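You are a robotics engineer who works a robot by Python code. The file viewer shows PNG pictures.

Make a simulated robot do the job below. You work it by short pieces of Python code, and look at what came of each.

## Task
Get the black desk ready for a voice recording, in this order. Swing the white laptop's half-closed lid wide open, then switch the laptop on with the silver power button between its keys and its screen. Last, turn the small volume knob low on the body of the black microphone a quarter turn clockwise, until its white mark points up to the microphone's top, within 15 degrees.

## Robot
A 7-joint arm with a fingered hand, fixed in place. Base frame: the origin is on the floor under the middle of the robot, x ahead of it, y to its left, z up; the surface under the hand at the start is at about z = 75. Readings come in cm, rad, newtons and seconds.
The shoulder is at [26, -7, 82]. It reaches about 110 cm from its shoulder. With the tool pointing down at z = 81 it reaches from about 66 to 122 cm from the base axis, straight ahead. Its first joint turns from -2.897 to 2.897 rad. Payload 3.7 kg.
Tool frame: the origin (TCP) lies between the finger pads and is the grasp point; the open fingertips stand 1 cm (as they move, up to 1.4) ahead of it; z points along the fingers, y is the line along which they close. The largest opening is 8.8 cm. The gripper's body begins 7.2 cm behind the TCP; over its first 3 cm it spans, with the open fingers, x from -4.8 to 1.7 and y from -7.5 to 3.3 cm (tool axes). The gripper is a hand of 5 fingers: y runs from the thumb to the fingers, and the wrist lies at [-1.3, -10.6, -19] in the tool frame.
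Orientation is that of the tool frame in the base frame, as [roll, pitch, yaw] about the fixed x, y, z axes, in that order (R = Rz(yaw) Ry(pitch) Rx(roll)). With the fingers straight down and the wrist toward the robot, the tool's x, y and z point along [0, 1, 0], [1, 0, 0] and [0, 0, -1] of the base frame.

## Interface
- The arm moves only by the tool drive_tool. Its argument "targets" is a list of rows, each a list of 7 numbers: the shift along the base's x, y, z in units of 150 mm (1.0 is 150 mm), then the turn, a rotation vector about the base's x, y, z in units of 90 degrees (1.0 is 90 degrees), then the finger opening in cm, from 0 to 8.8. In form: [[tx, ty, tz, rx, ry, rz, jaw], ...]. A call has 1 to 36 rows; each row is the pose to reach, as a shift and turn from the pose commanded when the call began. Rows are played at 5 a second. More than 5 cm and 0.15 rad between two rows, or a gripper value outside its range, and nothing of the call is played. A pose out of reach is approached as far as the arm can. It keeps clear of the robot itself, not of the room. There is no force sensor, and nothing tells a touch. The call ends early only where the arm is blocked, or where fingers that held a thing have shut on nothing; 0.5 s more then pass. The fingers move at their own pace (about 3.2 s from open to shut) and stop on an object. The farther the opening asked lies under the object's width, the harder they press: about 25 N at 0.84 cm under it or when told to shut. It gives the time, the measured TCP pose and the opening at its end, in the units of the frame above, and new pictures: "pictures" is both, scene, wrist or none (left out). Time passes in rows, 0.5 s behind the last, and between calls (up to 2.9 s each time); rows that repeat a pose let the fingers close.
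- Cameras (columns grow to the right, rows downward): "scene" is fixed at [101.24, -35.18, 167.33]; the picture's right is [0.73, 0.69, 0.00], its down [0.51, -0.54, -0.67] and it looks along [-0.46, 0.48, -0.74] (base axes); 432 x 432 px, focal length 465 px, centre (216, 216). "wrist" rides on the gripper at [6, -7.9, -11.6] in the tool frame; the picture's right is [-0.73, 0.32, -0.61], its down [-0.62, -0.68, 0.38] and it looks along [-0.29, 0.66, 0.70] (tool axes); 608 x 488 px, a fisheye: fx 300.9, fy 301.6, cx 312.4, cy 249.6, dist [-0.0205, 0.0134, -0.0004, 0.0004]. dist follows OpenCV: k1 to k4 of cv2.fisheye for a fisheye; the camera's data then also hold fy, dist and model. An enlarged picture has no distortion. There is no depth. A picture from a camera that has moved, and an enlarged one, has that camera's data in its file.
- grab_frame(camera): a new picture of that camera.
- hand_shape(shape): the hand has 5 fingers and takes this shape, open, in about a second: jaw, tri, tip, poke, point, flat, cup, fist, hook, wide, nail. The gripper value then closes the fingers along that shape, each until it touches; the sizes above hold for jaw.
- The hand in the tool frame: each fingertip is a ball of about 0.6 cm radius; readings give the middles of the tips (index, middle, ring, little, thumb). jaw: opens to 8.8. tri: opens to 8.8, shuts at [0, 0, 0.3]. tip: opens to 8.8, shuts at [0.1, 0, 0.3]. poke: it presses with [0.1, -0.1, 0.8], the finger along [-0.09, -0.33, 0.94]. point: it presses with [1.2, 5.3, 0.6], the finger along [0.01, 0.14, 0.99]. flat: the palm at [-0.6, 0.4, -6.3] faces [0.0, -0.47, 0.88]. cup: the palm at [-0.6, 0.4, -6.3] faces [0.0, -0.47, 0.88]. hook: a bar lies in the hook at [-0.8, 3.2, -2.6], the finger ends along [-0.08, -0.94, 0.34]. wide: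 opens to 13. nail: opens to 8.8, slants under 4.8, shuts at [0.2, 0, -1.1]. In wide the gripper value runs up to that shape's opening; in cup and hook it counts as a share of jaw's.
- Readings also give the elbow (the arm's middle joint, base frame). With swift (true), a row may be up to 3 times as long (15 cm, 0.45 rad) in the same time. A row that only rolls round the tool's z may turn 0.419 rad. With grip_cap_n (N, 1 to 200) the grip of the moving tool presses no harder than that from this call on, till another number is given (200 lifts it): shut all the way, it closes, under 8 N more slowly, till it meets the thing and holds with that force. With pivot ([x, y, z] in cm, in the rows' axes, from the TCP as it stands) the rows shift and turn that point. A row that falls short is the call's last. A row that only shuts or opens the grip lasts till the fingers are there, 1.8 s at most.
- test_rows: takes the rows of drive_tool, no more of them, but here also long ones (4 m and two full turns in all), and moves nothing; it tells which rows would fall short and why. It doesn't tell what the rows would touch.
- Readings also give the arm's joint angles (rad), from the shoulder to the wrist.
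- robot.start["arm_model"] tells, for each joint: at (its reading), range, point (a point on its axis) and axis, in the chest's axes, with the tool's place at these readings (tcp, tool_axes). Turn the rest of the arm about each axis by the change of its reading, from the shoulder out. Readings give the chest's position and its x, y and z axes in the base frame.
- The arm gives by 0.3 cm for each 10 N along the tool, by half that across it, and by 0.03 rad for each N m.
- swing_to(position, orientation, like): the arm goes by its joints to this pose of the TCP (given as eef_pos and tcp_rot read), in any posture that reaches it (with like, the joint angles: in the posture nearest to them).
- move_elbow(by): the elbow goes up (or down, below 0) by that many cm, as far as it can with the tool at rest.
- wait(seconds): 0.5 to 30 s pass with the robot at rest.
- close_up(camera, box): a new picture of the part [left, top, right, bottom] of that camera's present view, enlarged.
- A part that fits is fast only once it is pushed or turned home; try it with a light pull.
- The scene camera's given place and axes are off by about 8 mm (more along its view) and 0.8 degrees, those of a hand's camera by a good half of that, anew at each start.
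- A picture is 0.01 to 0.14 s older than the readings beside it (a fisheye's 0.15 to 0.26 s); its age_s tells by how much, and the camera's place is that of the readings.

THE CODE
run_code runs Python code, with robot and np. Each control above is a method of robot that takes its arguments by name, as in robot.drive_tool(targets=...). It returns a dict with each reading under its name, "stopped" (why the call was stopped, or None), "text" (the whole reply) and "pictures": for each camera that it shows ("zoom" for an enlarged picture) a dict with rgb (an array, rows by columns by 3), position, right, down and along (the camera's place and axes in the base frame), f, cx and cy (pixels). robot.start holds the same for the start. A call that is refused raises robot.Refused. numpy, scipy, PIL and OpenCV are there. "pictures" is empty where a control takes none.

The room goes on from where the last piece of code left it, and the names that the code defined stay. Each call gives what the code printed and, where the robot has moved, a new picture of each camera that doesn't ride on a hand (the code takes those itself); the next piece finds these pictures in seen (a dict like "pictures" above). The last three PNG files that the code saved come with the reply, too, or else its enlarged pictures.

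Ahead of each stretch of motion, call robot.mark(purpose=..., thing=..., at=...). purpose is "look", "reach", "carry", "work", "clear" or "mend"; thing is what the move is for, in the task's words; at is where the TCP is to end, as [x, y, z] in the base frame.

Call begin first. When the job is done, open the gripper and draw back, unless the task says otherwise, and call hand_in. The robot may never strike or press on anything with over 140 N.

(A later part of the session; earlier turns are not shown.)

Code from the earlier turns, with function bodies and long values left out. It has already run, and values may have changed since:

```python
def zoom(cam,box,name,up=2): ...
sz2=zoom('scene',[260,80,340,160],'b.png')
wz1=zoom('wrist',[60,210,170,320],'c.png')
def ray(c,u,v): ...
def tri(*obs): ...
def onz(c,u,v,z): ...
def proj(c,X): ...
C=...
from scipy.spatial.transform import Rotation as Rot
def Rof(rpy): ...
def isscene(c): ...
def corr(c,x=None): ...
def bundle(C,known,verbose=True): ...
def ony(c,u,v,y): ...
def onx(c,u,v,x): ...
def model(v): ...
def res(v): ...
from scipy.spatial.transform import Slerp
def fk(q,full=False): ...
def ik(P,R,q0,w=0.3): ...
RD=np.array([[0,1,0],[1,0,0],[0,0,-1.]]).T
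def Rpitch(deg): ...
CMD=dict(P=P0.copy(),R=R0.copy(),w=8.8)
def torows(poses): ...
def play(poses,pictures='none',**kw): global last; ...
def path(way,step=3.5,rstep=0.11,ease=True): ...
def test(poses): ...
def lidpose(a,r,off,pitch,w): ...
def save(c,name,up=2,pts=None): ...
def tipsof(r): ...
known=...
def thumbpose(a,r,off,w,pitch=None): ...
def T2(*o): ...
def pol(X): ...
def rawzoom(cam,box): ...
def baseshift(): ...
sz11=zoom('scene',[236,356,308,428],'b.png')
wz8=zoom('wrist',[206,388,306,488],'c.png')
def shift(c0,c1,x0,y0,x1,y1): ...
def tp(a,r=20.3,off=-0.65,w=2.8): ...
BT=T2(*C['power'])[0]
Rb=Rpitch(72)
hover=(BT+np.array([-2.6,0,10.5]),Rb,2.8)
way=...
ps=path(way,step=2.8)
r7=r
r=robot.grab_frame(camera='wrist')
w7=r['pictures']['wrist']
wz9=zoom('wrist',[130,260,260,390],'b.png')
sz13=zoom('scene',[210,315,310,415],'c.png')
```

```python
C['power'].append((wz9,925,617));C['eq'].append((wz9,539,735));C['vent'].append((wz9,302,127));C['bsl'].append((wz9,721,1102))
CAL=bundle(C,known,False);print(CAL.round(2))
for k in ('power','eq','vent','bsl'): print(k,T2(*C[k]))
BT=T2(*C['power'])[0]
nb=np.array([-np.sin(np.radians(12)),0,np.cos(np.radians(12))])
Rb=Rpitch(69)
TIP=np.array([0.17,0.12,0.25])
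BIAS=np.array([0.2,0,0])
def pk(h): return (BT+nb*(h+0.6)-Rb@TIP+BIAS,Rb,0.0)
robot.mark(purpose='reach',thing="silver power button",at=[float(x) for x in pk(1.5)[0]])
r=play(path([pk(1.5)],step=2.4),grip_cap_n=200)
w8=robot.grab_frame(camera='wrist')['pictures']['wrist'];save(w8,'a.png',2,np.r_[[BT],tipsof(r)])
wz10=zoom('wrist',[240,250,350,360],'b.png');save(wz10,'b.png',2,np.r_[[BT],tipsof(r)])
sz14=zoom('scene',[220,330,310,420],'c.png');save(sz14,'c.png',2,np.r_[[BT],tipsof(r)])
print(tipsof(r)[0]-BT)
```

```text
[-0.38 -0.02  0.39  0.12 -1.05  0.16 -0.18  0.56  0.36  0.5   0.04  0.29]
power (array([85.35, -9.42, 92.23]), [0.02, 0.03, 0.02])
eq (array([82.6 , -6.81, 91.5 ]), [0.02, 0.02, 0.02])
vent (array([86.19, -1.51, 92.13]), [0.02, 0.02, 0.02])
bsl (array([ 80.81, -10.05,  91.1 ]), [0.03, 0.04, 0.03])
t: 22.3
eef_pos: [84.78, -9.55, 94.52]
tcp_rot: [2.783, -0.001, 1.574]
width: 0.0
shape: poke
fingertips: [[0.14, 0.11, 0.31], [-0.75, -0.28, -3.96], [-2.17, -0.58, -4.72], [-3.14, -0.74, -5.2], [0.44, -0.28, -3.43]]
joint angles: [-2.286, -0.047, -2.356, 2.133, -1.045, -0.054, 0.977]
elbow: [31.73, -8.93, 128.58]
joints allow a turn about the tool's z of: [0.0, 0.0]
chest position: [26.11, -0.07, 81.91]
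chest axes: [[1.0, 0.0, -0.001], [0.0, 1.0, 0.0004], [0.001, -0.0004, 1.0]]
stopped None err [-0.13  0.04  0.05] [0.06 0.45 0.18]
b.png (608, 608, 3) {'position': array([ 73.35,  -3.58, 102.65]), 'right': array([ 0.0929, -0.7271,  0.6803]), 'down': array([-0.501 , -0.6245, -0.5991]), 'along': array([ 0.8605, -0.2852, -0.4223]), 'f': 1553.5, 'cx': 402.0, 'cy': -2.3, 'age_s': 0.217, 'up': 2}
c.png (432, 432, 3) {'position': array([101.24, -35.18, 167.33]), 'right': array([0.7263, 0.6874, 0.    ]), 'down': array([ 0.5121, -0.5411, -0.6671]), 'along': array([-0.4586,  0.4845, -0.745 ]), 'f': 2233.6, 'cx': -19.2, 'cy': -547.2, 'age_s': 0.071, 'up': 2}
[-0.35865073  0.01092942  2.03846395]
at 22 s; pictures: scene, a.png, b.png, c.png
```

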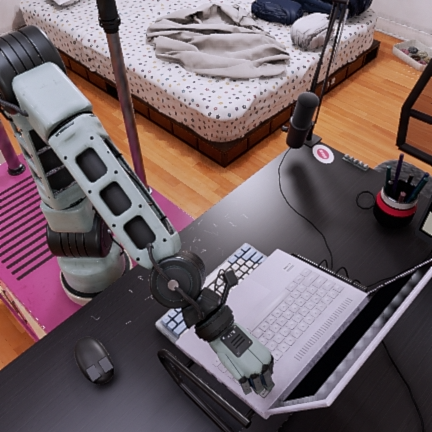

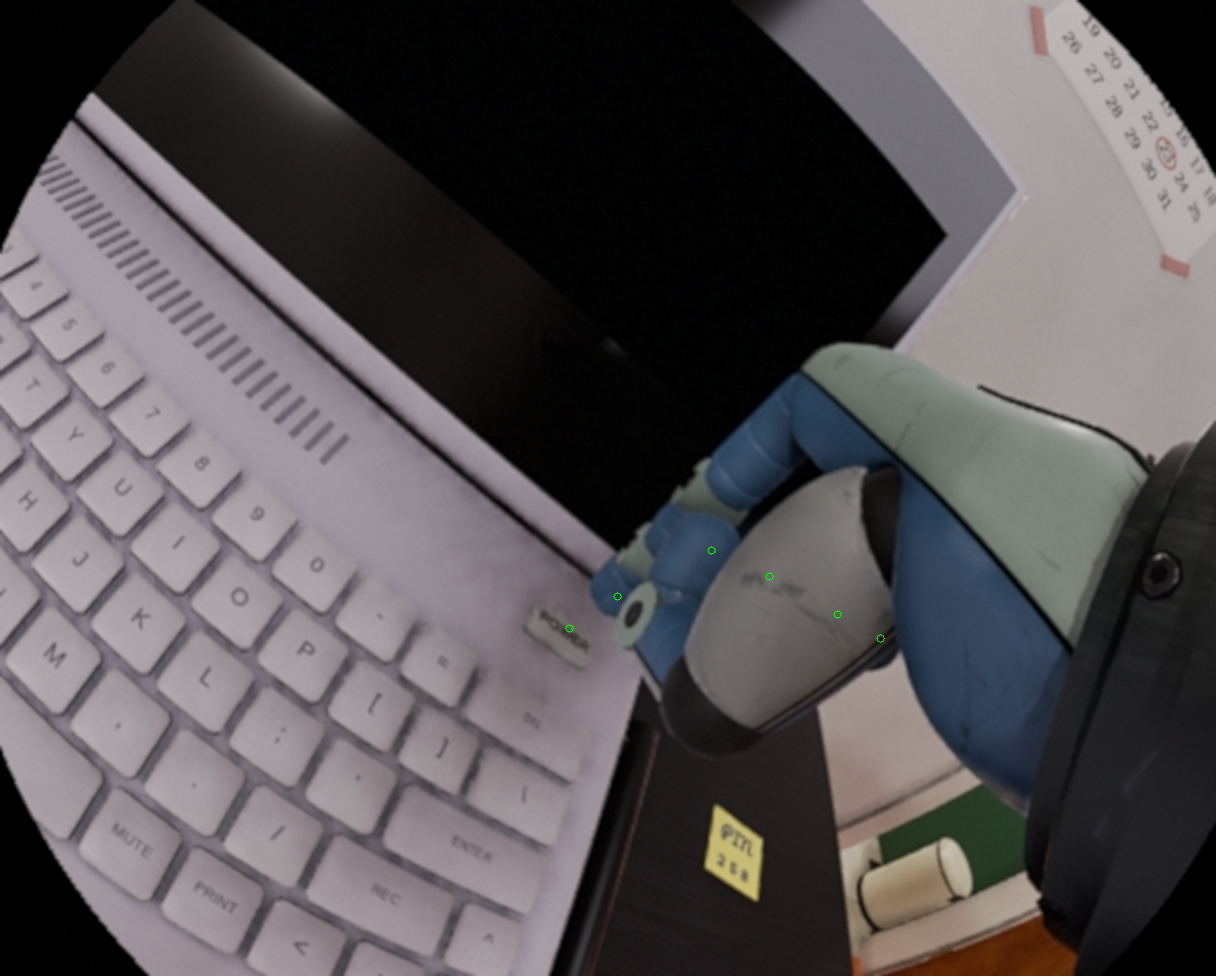

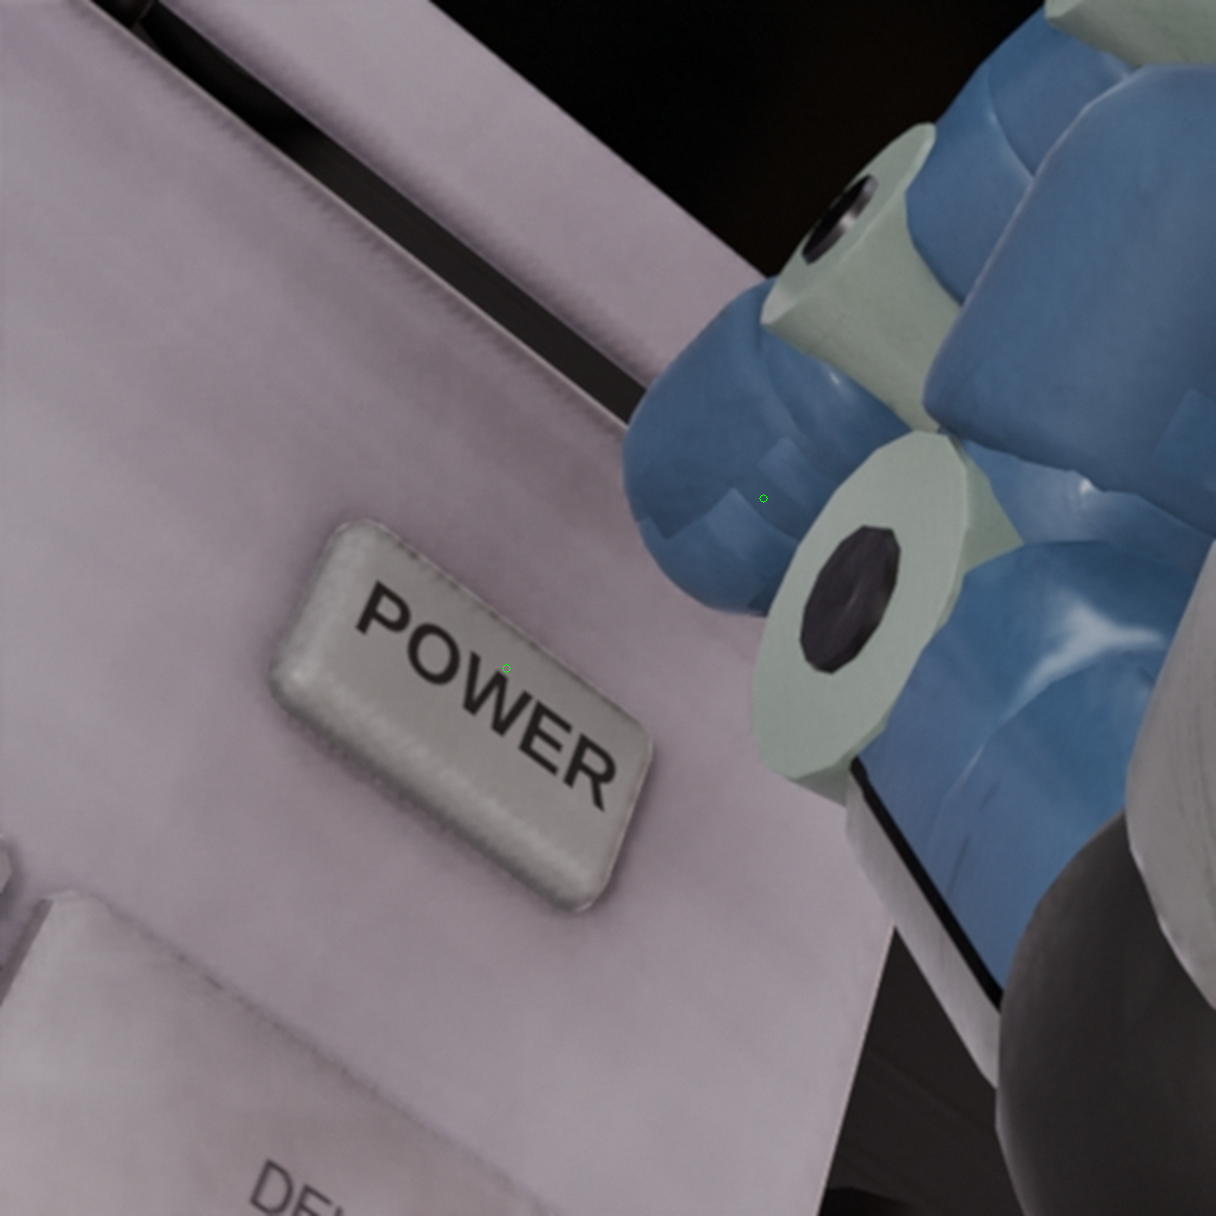

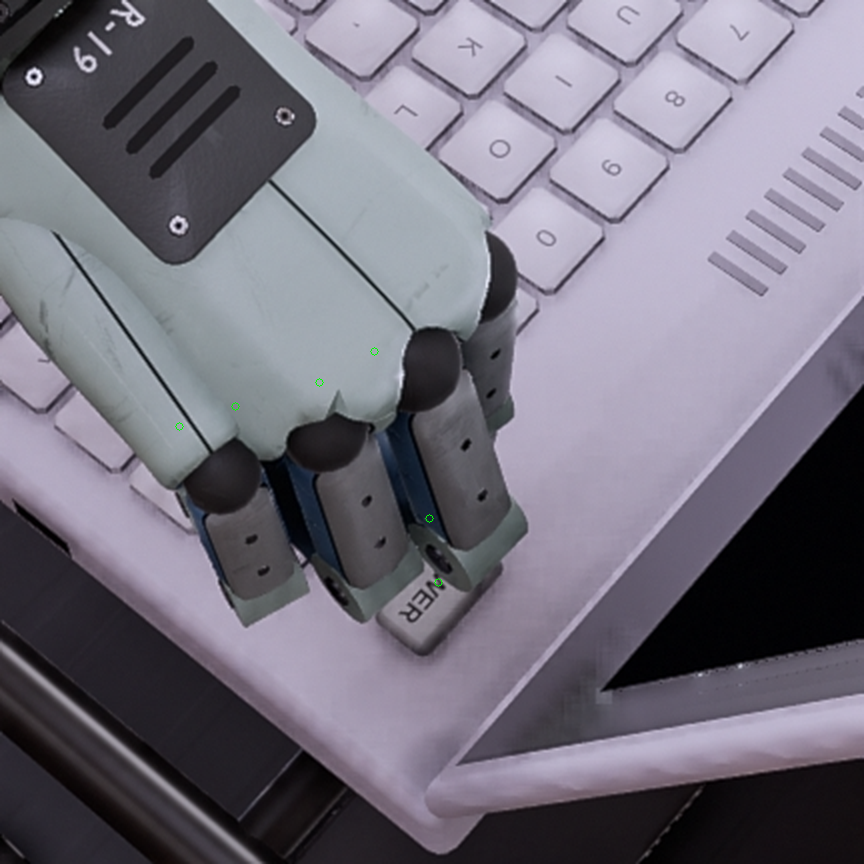

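```python
BIAS=np.array([0.03,0,0])
robot.mark(purpose='work',thing="silver power button",at=[float(x) for x in pk(-0.5)[0]])
r=play([pk(h) for h in (0.8,0.25,-0.2,-0.5)])
w8=robot.grab_frame(camera='wrist')['pictures']['wrist'];save(w8,'a.png',1)
wz11=zoom('wrist',[240,250,350,360],'b.png');save(wz11,'b.png',2,np.r_[[BT],tipsof(r)])
print(tipsof(r)[0]-BT)
```

```text
t: 23.4
eef_pos: [85.0, -9.51, 92.55]
tcp_rot: [2.786, -0.003, 1.575]
width: 0.0
shape: poke
fingertips: [[0.14, 0.11, 0.31], [-0.75, -0.28, -3.96], [-2.17, -0.58, -4.72], [-3.14, -0.74, -5.2], [0.44, -0.28, -3.43]]
joint angles: [-2.512, -0.07, -2.58, 2.154, -0.545, -0.086, 0.475]
elbow: [32.56, -9.24, 128.33]
joints allow a turn about the tool's z of: [0.0, 0.0]
chest position: [26.11, -0.07, 81.91]
chest axes: [[1.0, 0.0, -0.001], [0.0, 1.0, 0.0004], [0.001, -0.0004, 1.0]]
stopped None err [-0.16  0.08  0.03] [0.17 0.63 0.24]
b.png (608, 608, 3) {'position': array([ 73.61,  -3.62, 100.84]), 'right': array([ 0.0931, -0.7274,  0.6799]), 'down': array([-0.5001, -0.6246, -0.5999]), 'along': array([ 0.8609, -0.2841, -0.4219]), 'f': 1553.5, 'cx': 402.0, 'cy': -2.3, 'age_s': 0.216, 'up': 2}
[-0.13954986  0.05164221  0.06811069]
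at 23 s; pictures: scene, a.png, b.png
```

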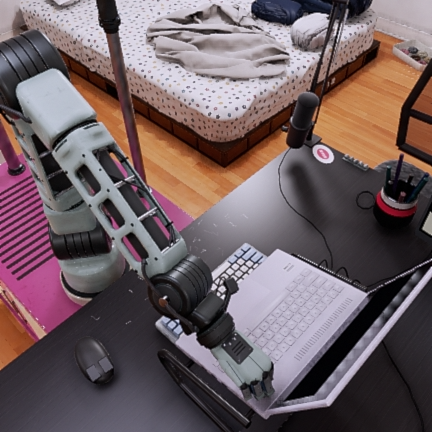

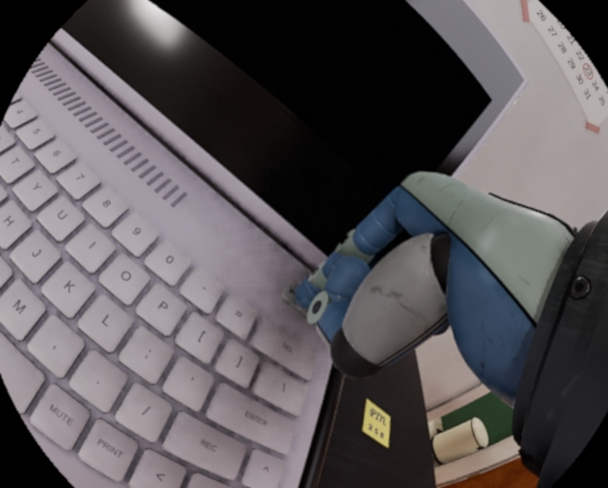

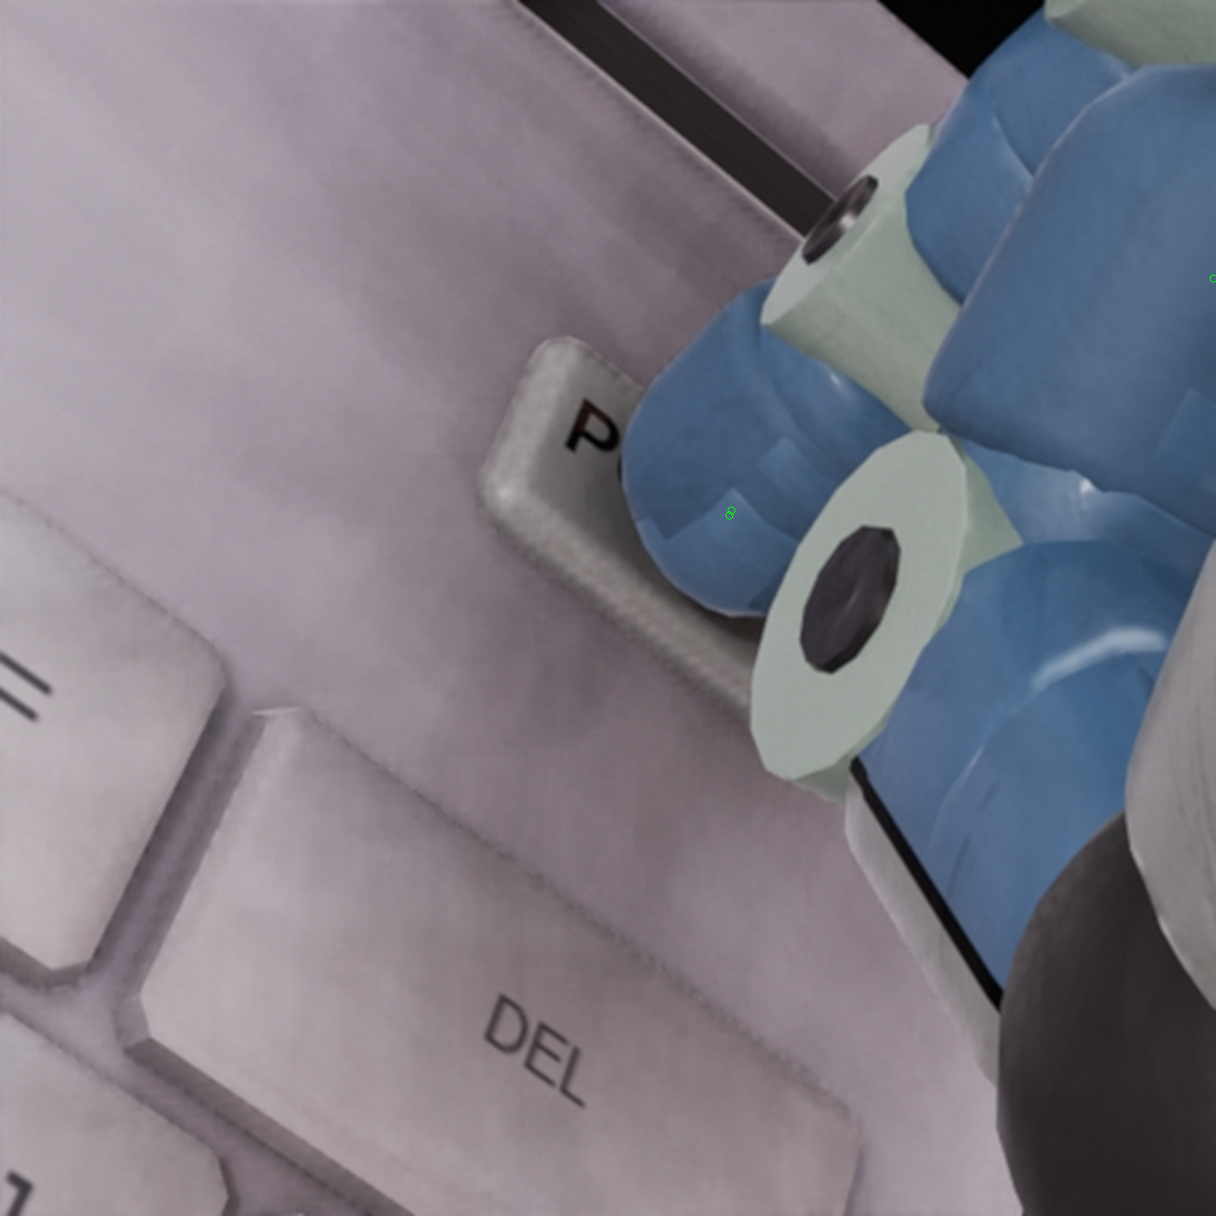

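```python
Pl=T2((wz9,857,588),(sz11,401,376),(wz8,612,637));De=T2((wz9,786,882),(sz11,192,307),(wz8,541,883))
print(Pl,De)
c=corr(wz11)
print('P',proj(c,Pl[0]),(572,447),'DEL',proj(c,De[0]),(537,1053))
print('per mm sink',proj(c,Pl[0]-0.1*nb)-proj(c,Pl[0]),proj(c,De[0]-0.1*nb)-proj(c,De[0]))
print('before',proj(corr(wz10),Pl[0]),(362,630))
sz15=zoom('scene',[225,340,305,420],'c.png')
```

```text
(array([85.31, -8.62, 92.15]), [0.06, 0.15, 0.11]) (array([82.59, -9.57, 91.51]), [0.03, 0.02, 0.04])
P [[594.76950151 427.80987988]] (572, 447) DEL [[ 569.08240275 1044.93516242]] (537, 1053)
per mm sink [[-12.64113371   8.57074172]] [[-14.29394765   6.98816708]]
before [[375.2711847  592.84581109]] (362, 630)
c.png (432, 432, 3) {'position': array([101.24, -35.18, 167.33]), 'right': array([0.7263, 0.6874, 0.    ]), 'down': array([ 0.5121, -0.5411, -0.6671]), 'along': array([-0.4586,  0.4845, -0.745 ]), 'f': 2512.8, 'cx': -48.6, 'cy': -669.6, 'age_s': 0.07, 'up': 2}
at 23 s; pictures: c.png
```

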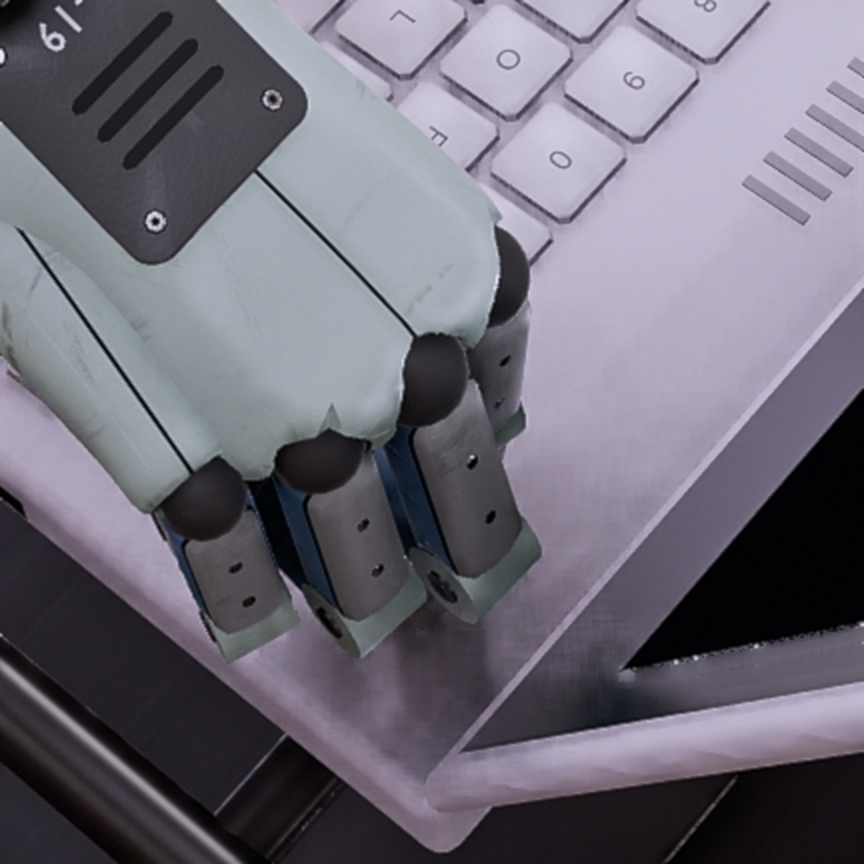

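```python
robot.mark(purpose='work',thing="silver power button",at=[float(x) for x in pk(-0.85)[0]])
r=play([pk(-0.85)])
w8=robot.grab_frame(camera='wrist')['pictures']['wrist'];save(w8,'a.png',1)
wz12=zoom('wrist',[240,250,350,360],'b.png');save(wz12,'b.png',2,np.r_[[BT,Pl[0],De[0]],tipsof(r)])
print(tipsof(r)[0]-BT)
```

```text
t: 24.3
eef_pos: [85.09, -9.55, 92.46]
tcp_rot: [2.781, -0.005, 1.575]
width: 0.0
shape: poke
fingertips: [[0.25, -0.15, 0.19], [-0.75, -0.28, -3.96], [-2.17, -0.58, -4.72], [-3.14, -0.74, -5.2], [0.44, -0.28, -3.43]]
joint angles: [-2.505, -0.075, -2.571, 2.159, -0.457, -0.093, 0.386]
elbow: [33.09, -9.19, 127.71]
joints allow a turn about the tool's z of: [0.0, 0.0]
chest position: [26.1, -0.07, 81.91]
chest axes: [[1.0, 0.0, -0.0009], [0.0, 1.0, 0.0004], [0.0009, -0.0004, 1.0]]
stopped None err [-0.14  0.04  0.28] [0.29 0.34 0.24]
b.png (608, 608, 3) {'position': array([ 73.51,  -3.66, 100.66]), 'right': array([ 0.0925, -0.7276,  0.6798]), 'down': array([-0.4998, -0.6244, -0.6003]), 'along': array([ 0.8612, -0.2842, -0.4214]), 'f': 1553.5, 'cx': 402.0, 'cy': -2.3, 'age_s': 0.235, 'up': 2}
[-0.33437081  0.12083998  0.00054786]
at 24 s; pictures: scene, a.png, b.png
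```

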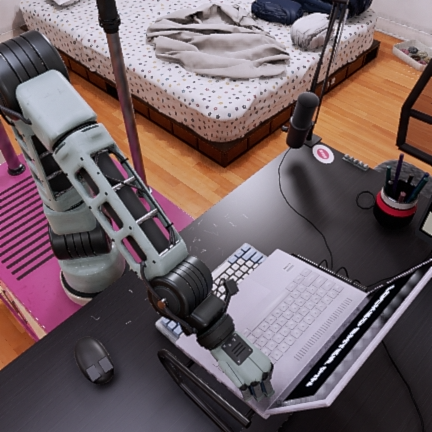

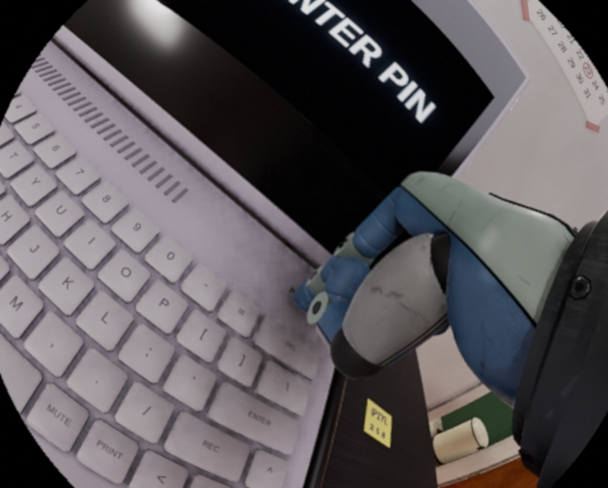

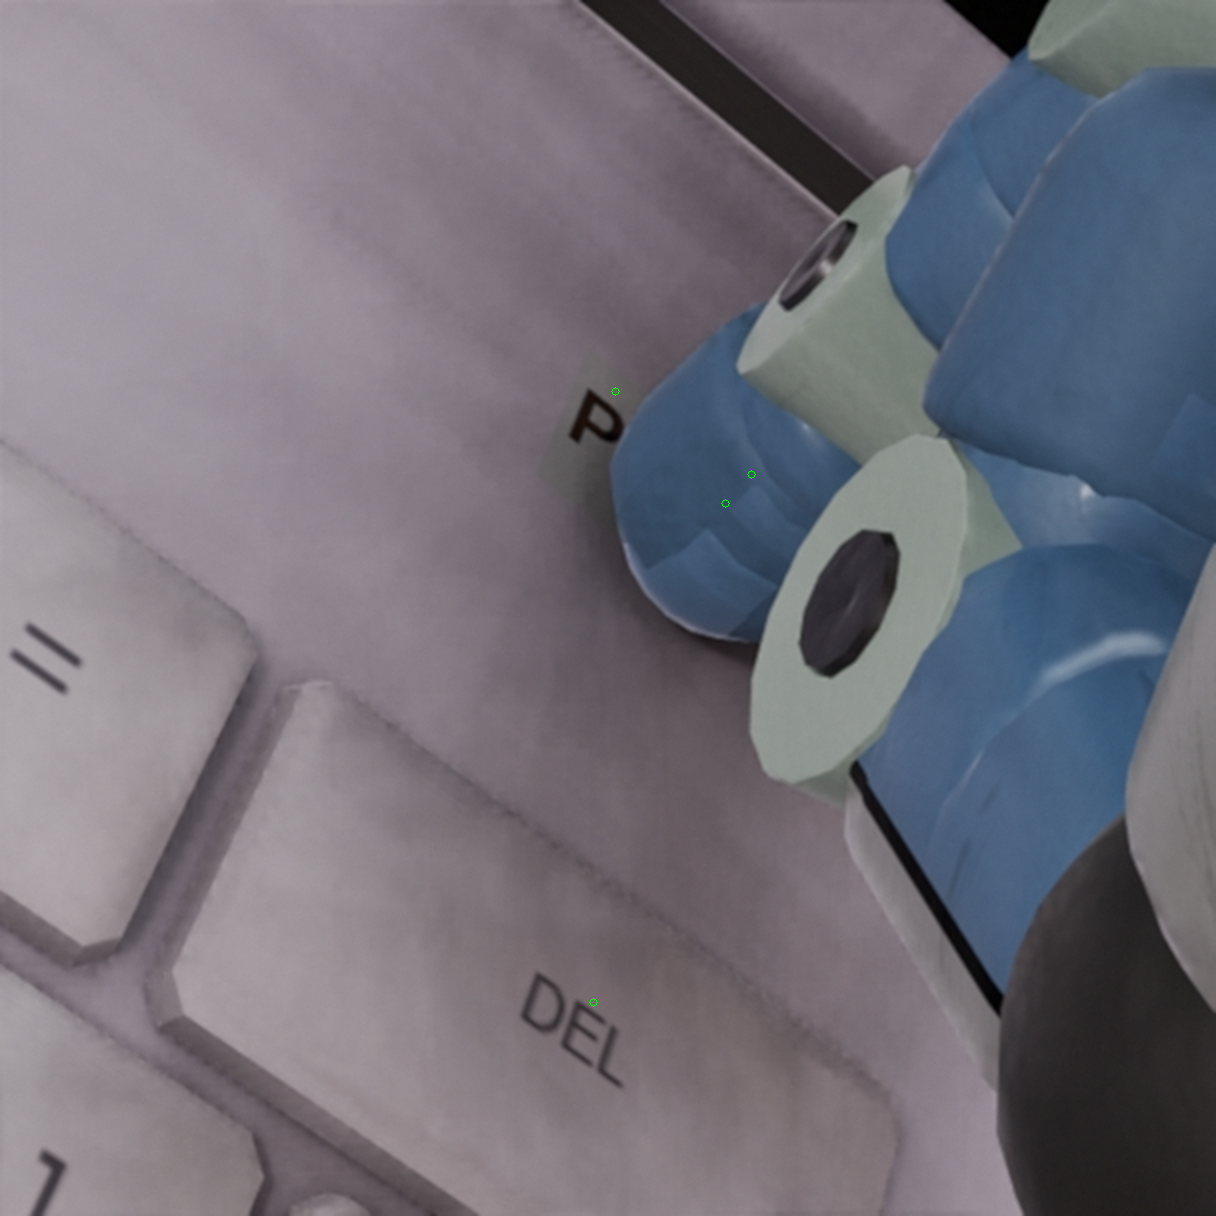

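```python
up=(np.array([80.5,-7.5,102.5]),Rpitch(73),0.0)
robot.mark(purpose='clear',thing="silver power button",at=[float(x) for x in up[0]])
r=play(path([pk(2.5),up],step=2.6))
kn=T2((sz2,240,527),(wz1,483,912));kb=T2((sz2,300,542),(wz1,524,850));mt=T2(*C['mictop'])
print(kn,kb,mt,T2((sz2,441,462),(wz1,640,660)))
def Rk(roll,yaw=0,pitch=0): return Rot.from_euler('z',yaw,degrees=True).as_matrix()@Rot.from_euler('y',pitch,degrees=True).as_matrix()@Rot.from_euler('x',roll,degrees=True).as_matrix()@Rpitch(0)
K=kn[0]
for roll in (-180,-160,-135,-110,-90,-70,-45):
  for dx in (-7,0.7):
    q,e=ik(K+[dx,0,0],Rk(roll),np.array([-1.6,0.6,0,1.9,-1.5,1.0,0]))
    print(roll,dx,q.round(2),round(e,2),fk(q,True)[2][[3,5]].round().tolist())
sz16=zoom('scene',[252,252,432,432],'a.png',1)
```

```text
t: 26.7
eef_pos: [80.19, -7.43, 102.82]
tcp_rot: [2.851, -0.004, 1.58]
width: 0.0
shape: poke
fingertips: [[0.23, -0.04, 0.26], [-0.75, -0.28, -3.96], [-2.17, -0.58, -4.72], [-3.14, -0.74, -5.2], [0.44, -0.28, -3.43]]
joint angles: [-1.204, -0.288, -1.033, 2.056, -0.853, 0.389, 0.721]
elbow: [25.33, -18.76, 127.06]
joints allow a turn about the tool's z of: [3.491, -3.665]
chest position: [26.1, -0.08, 81.91]
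chest axes: [[1.0, 0.0, -0.0009], [0.0, 1.0, 0.0005], [0.0009, -0.0005, 1.0]]
stopped None err [-0.31  0.07  0.32] [0.23 0.35 0.53]
(array([38.43, 54.88, 84.05]), [0.03, 0.03]) (array([39.89, 55.37, 84.01]), [0.12, 0.12]) (array([44.9 , 55.86, 96.57]), [0.07, 0.07]) (array([43.31, 56.02, 87.93]), [0.25, 0.25])
-180 -7 [-1.62  0.62  0.24  1.66 -1.04  1.4  -0.83] 0.01 [[24.0, 23.0, 118.0], [12.0, 56.0, 95.0]]
-180 0.7 [-1.53  0.59  0.19  1.7  -1.09  1.3  -0.88] 0.01 [[27.0, 23.0, 118.0], [20.0, 56.0, 95.0]]
-160 -7 [-1.67  0.55  0.17  1.77 -1.18  1.22 -0.47] 0.0 [[23.0, 21.0, 119.0], [12.0, 52.0, 94.0]]
-160 0.7 [-1.58  0.53  0.12  1.81 -1.24  1.11 -0.5 ] 0.0 [[25.0, 20.0, 120.0], [20.0, 52.0, 94.0]]
-135 -7 [-1.75  0.51  0.08  1.91 -1.46  1.12  0.09] 0.0 [[21.0, 19.0, 121.0], [12.0, 48.0, 92.0]]
-135 0.7 [-1.66  0.49  0.03  1.95 -1.55  1.01  0.1 ] 0.0 [[24.0, 18.0, 121.0], [20.0, 48.0, 92.0]]
-110 -7 [-1.78  0.52  0.06  2.01 -1.76  1.22  0.67] 0.0 [[20.0, 19.0, 120.0], [12.0, 45.0, 89.0]]
-110 0.7 [-1.65  0.5   0.04  2.05 -1.89  1.14  0.71] 0.01 [[24.0, 19.0, 121.0], [20.0, 45.0, 89.0]]
-90 -7 [-1.79  0.57  0.06  2.05 -1.92  1.41  1.07] 0.01 [[20.0, 21.0, 119.0], [12.0, 44.0, 85.0]]
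-90 0.7 [-1.64  0.55  0.05  2.09 -2.05  1.34  1.12] 0.01 [[24.0, 21.0, 120.0], [20.0, 44.0, 85.0]]
-70 -7 [-1.8   0.64  0.03  2.04 -1.99  1.62  1.42] 0.01 [[19.0, 23.0, 117.0], [12.0, 45.0, 82.0]]
-70 0.7 [-1.66  0.62  0.04  2.08 -2.12  1.57  1.47] 0.01 [[23.0, 24.0, 117.0], [20.0, 45.0, 82.0]]
-45 -7 [-1.84  0.74 -0.03  1.98 -1.96  1.86  1.83] 0.01 [[17.0, 26.0, 114.0], [12.0, 47.0, 77.0]]
-45 0.7 [-1.69  0.73 -0.02  2.02 -2.08  1.83  1.87] 0.01 [[22.0, 27.0, 114.0], [20.0, 47.0, 77.0]]
a.png (432, 432, 3) {'position': array([101.24, -35.18, 167.33]), 'right': array([0.7263, 0.6874, 0.    ]), 'down': array([ 0.5121, -0.5411, -0.6671]), 'along': array([-0.4586,  0.4845, -0.745 ]), 'f': 1116.8, 'cx': -86.4, 'cy': -86.4, 'age_s': 0.09, 'up': 1}
at 27 s; pictures: scene, a.png
```

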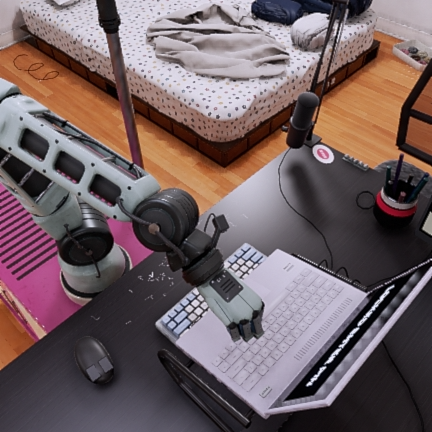

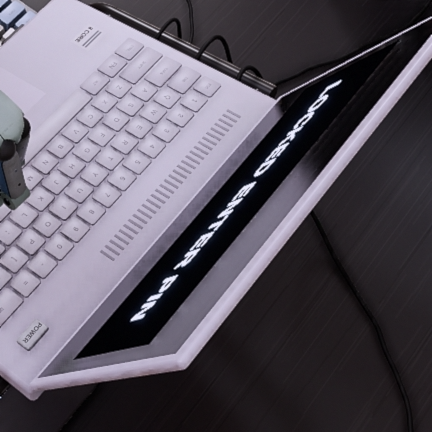

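```python
def plane(c,a,b):
    n=np.cross(ray(corr(c),*a)[1],ray(corr(c),*b)[1]);return n/np.linalg.norm(n)
n1=plane(wz1,(526.5,843),(484,909));n2=plane(sz2,(297.5,542.5),(242,525.5))
d=np.cross(n1,n2);d/=np.linalg.norm(d)*np.sign(d[0]);print('axis',d.round(3),np.degrees(np.arctan2(d[1],d[0])))
for n in (n1,n2):
    d=np.cross(n,[0,0,1]);d*=np.sign(d[0]);print(np.degrees(np.arctan2(d[1],d[0])))
print('face ends',onz(corr(wz1),437,904,84.05),onz(corr(wz1),528,917,84.05))
m1=plane(sz2,(519,243),(377,678));m2=plane(wz1,(738,450),(575,800))
d=np.cross(m1,m2);d/=np.linalg.norm(d)*np.sign(d[2]);print('mic axis',d.round(3))
YAW=9
ax=Rk(0,YAW)[:,2]
print('--post probe');test([(np.array([40,30,112.]),RD,4),(np.array([10,22.7,105.]),RD,4)])
pre=(K-4.5*ax,Rk(-160,YAW),4.2)
sl=Slerp([0,1],Rot.from_matrix([CMD['R'],pre[1]]))
way=[(np.array([66,8,106.]),sl(0.27).as_matrix(),7),(np.array([48,29,102.]),sl(0.6).as_matrix(),5),(np.array([36,44,92.]),sl(0.87).as_matrix(),4.2),pre]
ps=path(way,step=4.0,rstep=0.125);print(len(ps))
q=np.array(r['joint angles'])
for i,(p,R,w) in enumerate(ps):
    q,e=ik(p,R,q)
    if i%2==0 or i==len(ps)-1: print(p.round(1),R[:,2].round(2),q.round(2),round(e,2),fk(q,True)[2][[3,5]].round().tolist(),(p+R@[6,-7.9,-11.6]).round())
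test(ps+[(K+0.6*ax,Rk(a,YAW),2) for a in (-160,-130,-100,-70,-55)])
```

```text
axis [ 0.961  0.276 -0.006] 15.993663239872498
15.948975508117906
15.538322074641721
face ends [38.18 55.62 84.05] [38.77 54.24 84.05]
mic axis [ 0.164 -0.023  0.986]
--post probe
would fall short: row 2 (row 2: the arm would meet the robot's body; short by 24.8 cm and 0.0 rad; no clear posture reaches the last pose from here)
fingertips at the last pose, as now bent (base frame): [[9.9, 23.0, 104.8], [9.6, 21.9, 109.1], [9.3, 20.6, 109.8], [9.2, 19.6, 110.3], [9.6, 23.2, 108.5]]
26
[ 79.7  -6.7 102.8] [ 0.3  -0.02 -0.95] [-1.16 -0.29 -0.98  2.07 -0.9   0.39  0.75] 0.0 [[25.0, -18.0, 127.0], [64.0, -8.0, 118.0]] [ 69.  -1. 111.]
[ 75.9  -2.7 104.3] [ 0.34 -0.14 -0.93] [-1.08 -0.35 -0.75  2.13 -1.08  0.49  0.77] 0.0 [[22.0, -20.0, 127.0], [60.0, -3.0, 119.0]] [ 64.   3. 111.]
[ 71.4   2.  105.5] [ 0.41 -0.26 -0.87] [-1.08 -0.41 -0.56  2.19 -1.19  0.61  0.73] 0.0 [[21.0, -21.0, 126.0], [55.0, 2.0, 119.0]] [ 58.   7. 111.]
[ 66.9   7.  106. ] [ 0.49 -0.36 -0.8 ] [-1.12 -0.43 -0.4   2.23 -1.24  0.72  0.66] 0.0 [[21.0, -22.0, 126.0], [50.0, 7.0, 119.0]] [ 53.  11. 110.]
[ 62.3  12.2 105.8] [ 0.58 -0.42 -0.7 ] [-1.18 -0.42 -0.26  2.27 -1.26  0.82  0.58] 0.0 [[21.0, -22.0, 126.0], [45.0, 12.0, 118.0]] [ 48.  15. 109.]
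[ 57.6  17.6 105. ] [ 0.67 -0.45 -0.59] [-1.24 -0.37 -0.13  2.28 -1.27  0.91  0.49] 0.0 [[22.0, -20.0, 127.0], [39.0, 17.0, 117.0]] [ 42.  18. 107.]
[ 53.   23.  103.7] [ 0.76 -0.45 -0.47] [-1.32 -0.29 -0.02  2.27 -1.26  0.99  0.4 ] 0.0 [[24.0, -16.0, 128.0], [34.0, 22.0, 115.0]] [ 38.  22. 105.]
[ 48.6  28.3 102.2] [ 0.84 -0.41 -0.35] [-1.38 -0.19  0.06  2.24 -1.26  1.05  0.28] 0.0 [[25.0, -12.0, 129.0], [30.0, 27.0, 113.0]] [ 34.  25. 103.]
[ 44.3  33.  100.2] [ 0.91 -0.34 -0.24] [-1.45 -0.08  0.13  2.21 -1.25  1.1   0.16] 0.0 [[26.0, -7.0, 129.0], [25.0, 31.0, 111.0]] [ 30.  28. 101.]
[40.1 37.4 97.1] [ 0.96 -0.24 -0.15] [-1.5   0.03  0.19  2.17 -1.25  1.13  0.04] 0.0 [[26.0, -1.0, 128.0], [21.0, 34.0, 107.0]] [27. 31. 99.]
[36.8 42.1 93.4] [ 0.99 -0.12 -0.07] [-1.54  0.17  0.23  2.12 -1.27  1.14 -0.11] 0.0 [[25.0, 5.0, 127.0], [18.0, 38.0, 104.0]] [24. 34. 96.]
[35.  47.6 89.3] [ 1.    0.02 -0.02] [-1.56  0.32  0.24  2.03 -1.3   1.13 -0.27] 0.0 [[25.0, 11.0, 125.0], [16.0, 43.0, 99.0]] [24. 38. 93.]
[34.1 53.  85. ] [ 0.99  0.13 -0.  ] [-1.56  0.46  0.25  1.93 -1.33  1.11 -0.43] 0.0 [[25.0, 17.0, 122.0], [16.0, 48.0, 95.0]] [24. 43. 90.]
[34.  54.2 84. ] [0.99 0.16 0.  ] [-1.56  0.49  0.25  1.9  -1.34  1.1  -0.46] 0.0 [[25.0, 19.0, 121.0], [16.0, 49.0, 94.0]] [24. 44. 89.]
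every row is in reach
fingertips at the last pose, as now bent (base frame): [[39.2, 55.2, 84.0], [35.1, 53.7, 84.7], [34.5, 52.6, 85.6], [34.1, 51.9, 86.4], [35.5, 54.5, 83.6]]
at 27 s; pictures: scene
```

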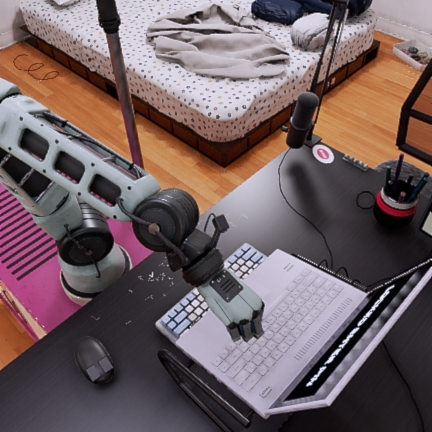

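```python
YAW=16;ax=Rk(0,YAW)[:,2]
pre=(K-4.6*ax,Rk(-155,YAW),4.2)
robot.mark(purpose='reach',thing="microphone's volume knob",at=[float(x) for x in pre[0]])
r=robot.hand_shape(shape='tri');CMD['w']=8.8;print(r['width'],r['fingertips'])
sl=Slerp([0,1],Rot.from_matrix([CMD['R'],pre[1]]))
way=[(np.array([66,8,104.5]),sl(0.25).as_matrix(),7.5),(np.array([48,29,100.]),sl(0.58).as_matrix(),5.5),(np.array([36.5,44,91.]),sl(0.86).as_matrix(),4.2),pre]
ps=path(way,step=4.0,rstep=0.125)
r=play(ps);r9=r
w9=robot.grab_frame(camera='wrist')['pictures']['wrist'];save(w9,'a.png',2,np.r_[[K],tipsof(r)])
sz17=zoom('scene',[250,80,330,160],'b.png');save(sz17,'b.png',2,np.r_[[K],tipsof(r)])
```

```text
8.0 [[0.62, 4.71, 0.28], [-0.81, 4.41, 0.5], [-2.17, -0.58, -4.72], [-3.14, -0.74, -5.2], [-0.02, -4.66, 0.28]]
t: 34.0
eef_pos: [34.16, 53.63, 84.1]
tcp_rot: [-1.561, 0.43, -1.292]
width: 4.13
shape: tri
fingertips: [[0.67, 2.63, 0.45], [-0.71, 2.71, 0.28], [-2.15, -0.62, -4.63], [-3.14, -0.74, -5.2], [-0.06, -2.61, 0.22]]
joint angles: [-1.478, 0.443, 0.333, 2.007, -1.517, 1.026, -0.34]
elbow: [26.73, 16.59, 122.39]
joints allow a turn about the tool's z of: [2.269, -2.269]
chest position: [26.04, 0.05, 82.06]
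chest axes: [[1.0, 0.0, -0.0007], [0.0, 1.0, -0.0007], [0.0007, 0.0007, 1.0]]
stopped None err [0.15 0.02 0.05] [-0.21 -0.59 -0.26]
b.png (432, 432, 3) {'position': array([101.24, -35.18, 167.33]), 'right': array([0.7263, 0.6874, 0.    ]), 'down': array([ 0.5121, -0.5411, -0.6671]), 'along': array([-0.4586,  0.4845, -0.745 ]), 'f': 2512.8, 'cx': -183.6, 'cy': 734.4, 'age_s': 0.073, 'up': 2}
at 34 s; pictures: scene, a.png, b.png
```

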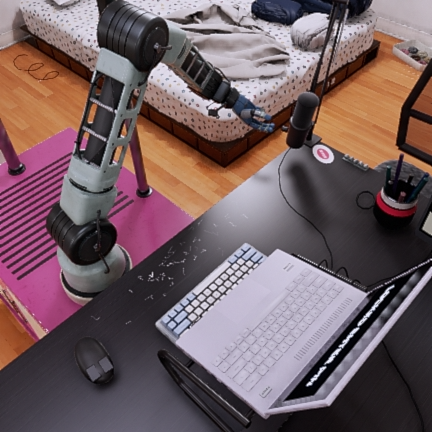

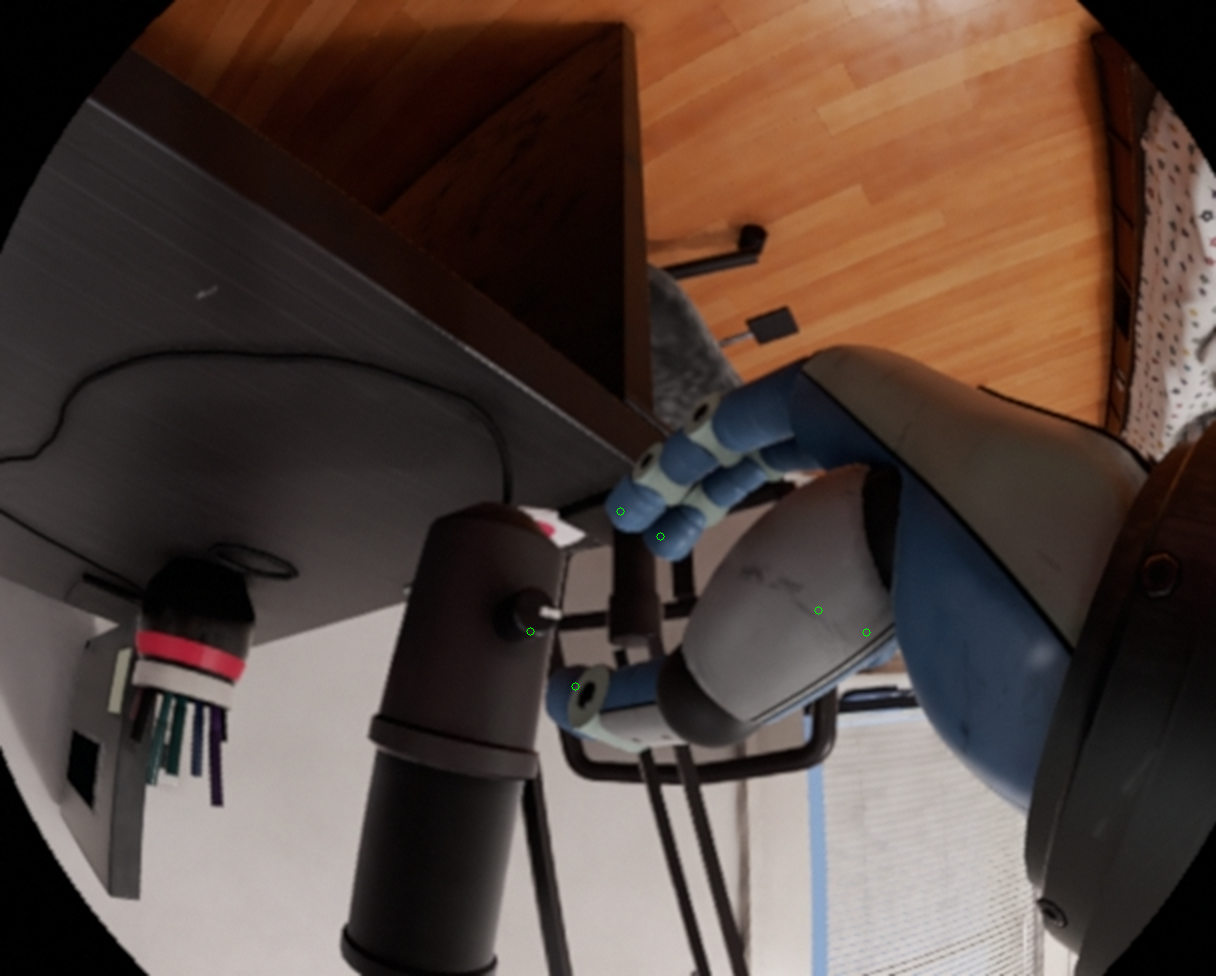

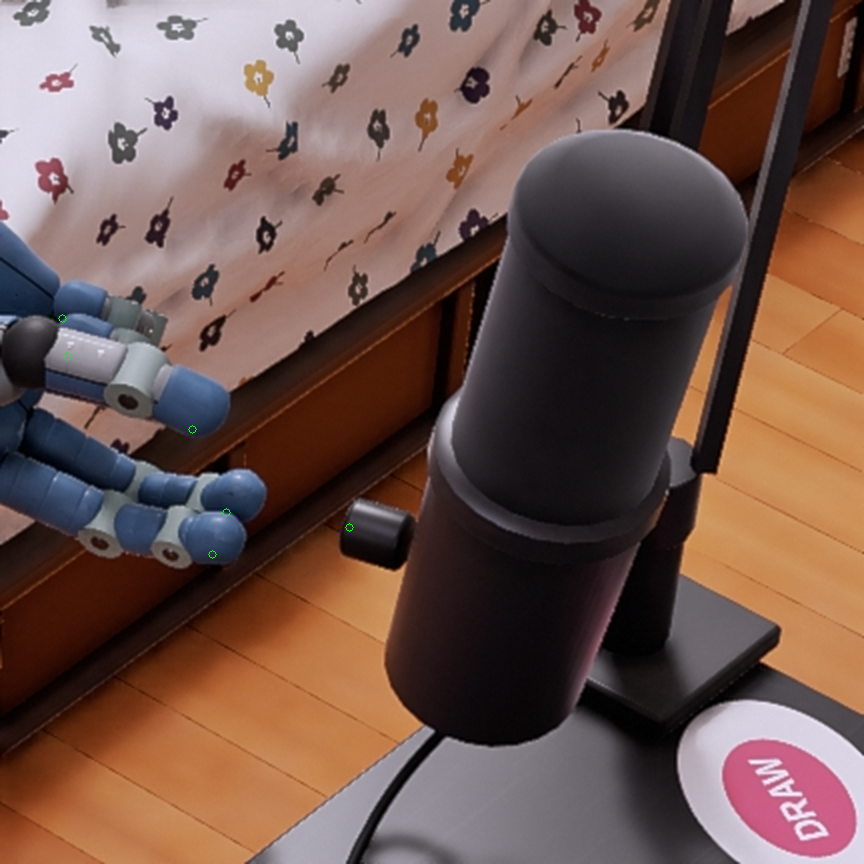

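```python
def bright(c,name,g=0.55,up=2,pts=None):
    d=dict(c);d['rgb']=(255*(c['rgb']/255.)**g).astype(np.uint8);save(d,name,up,pts);c['up']=up
wz13=zoom('wrist',[238,236,368,366],'a.png');bright(wz13,'a.png')
wz14=zoom('wrist',[110,240,358,488],'b.png');bright(wz14,'b.png')
sz18=zoom('scene',[260,104,296,140],'c.png');bright(sz18,'c.png',0.7)
```

```text
a.png (608, 608, 3) {'position': array([25.09, 42.13, 88.76]), 'right': array([-0.8012,  0.5984,  0.0051]), 'down': array([0.2843, 0.3732, 0.8831]), 'along': array([ 0.5265,  0.709 , -0.4691]), 'f': 1308.5, 'cx': 349.4, 'cy': 60.9, 'age_s': 0.219, 'up': 2}
b.png (608, 608, 3) {'position': array([25.09, 42.13, 88.76]), 'right': array([-0.8012,  0.5984,  0.0051]), 'down': array([0.2843, 0.3732, 0.8831]), 'along': array([ 0.5265,  0.709 , -0.4691]), 'f': 450.7, 'cx': 510.5, 'cy': 16.9, 'age_s': 0.219, 'up': 2}
c.png (432, 432, 3) {'position': array([101.24, -35.18, 167.33]), 'right': array([0.7263, 0.6874, 0.    ]), 'down': array([ 0.5121, -0.5411, -0.6671]), 'along': array([-0.4586,  0.4845, -0.745 ]), 'f': 5583.9, 'cx': -528.0, 'cy': 1344.0, 'age_s': 0.073, 'up': 2}
at 34 s; pictures: a.png, b.png, c.png
```

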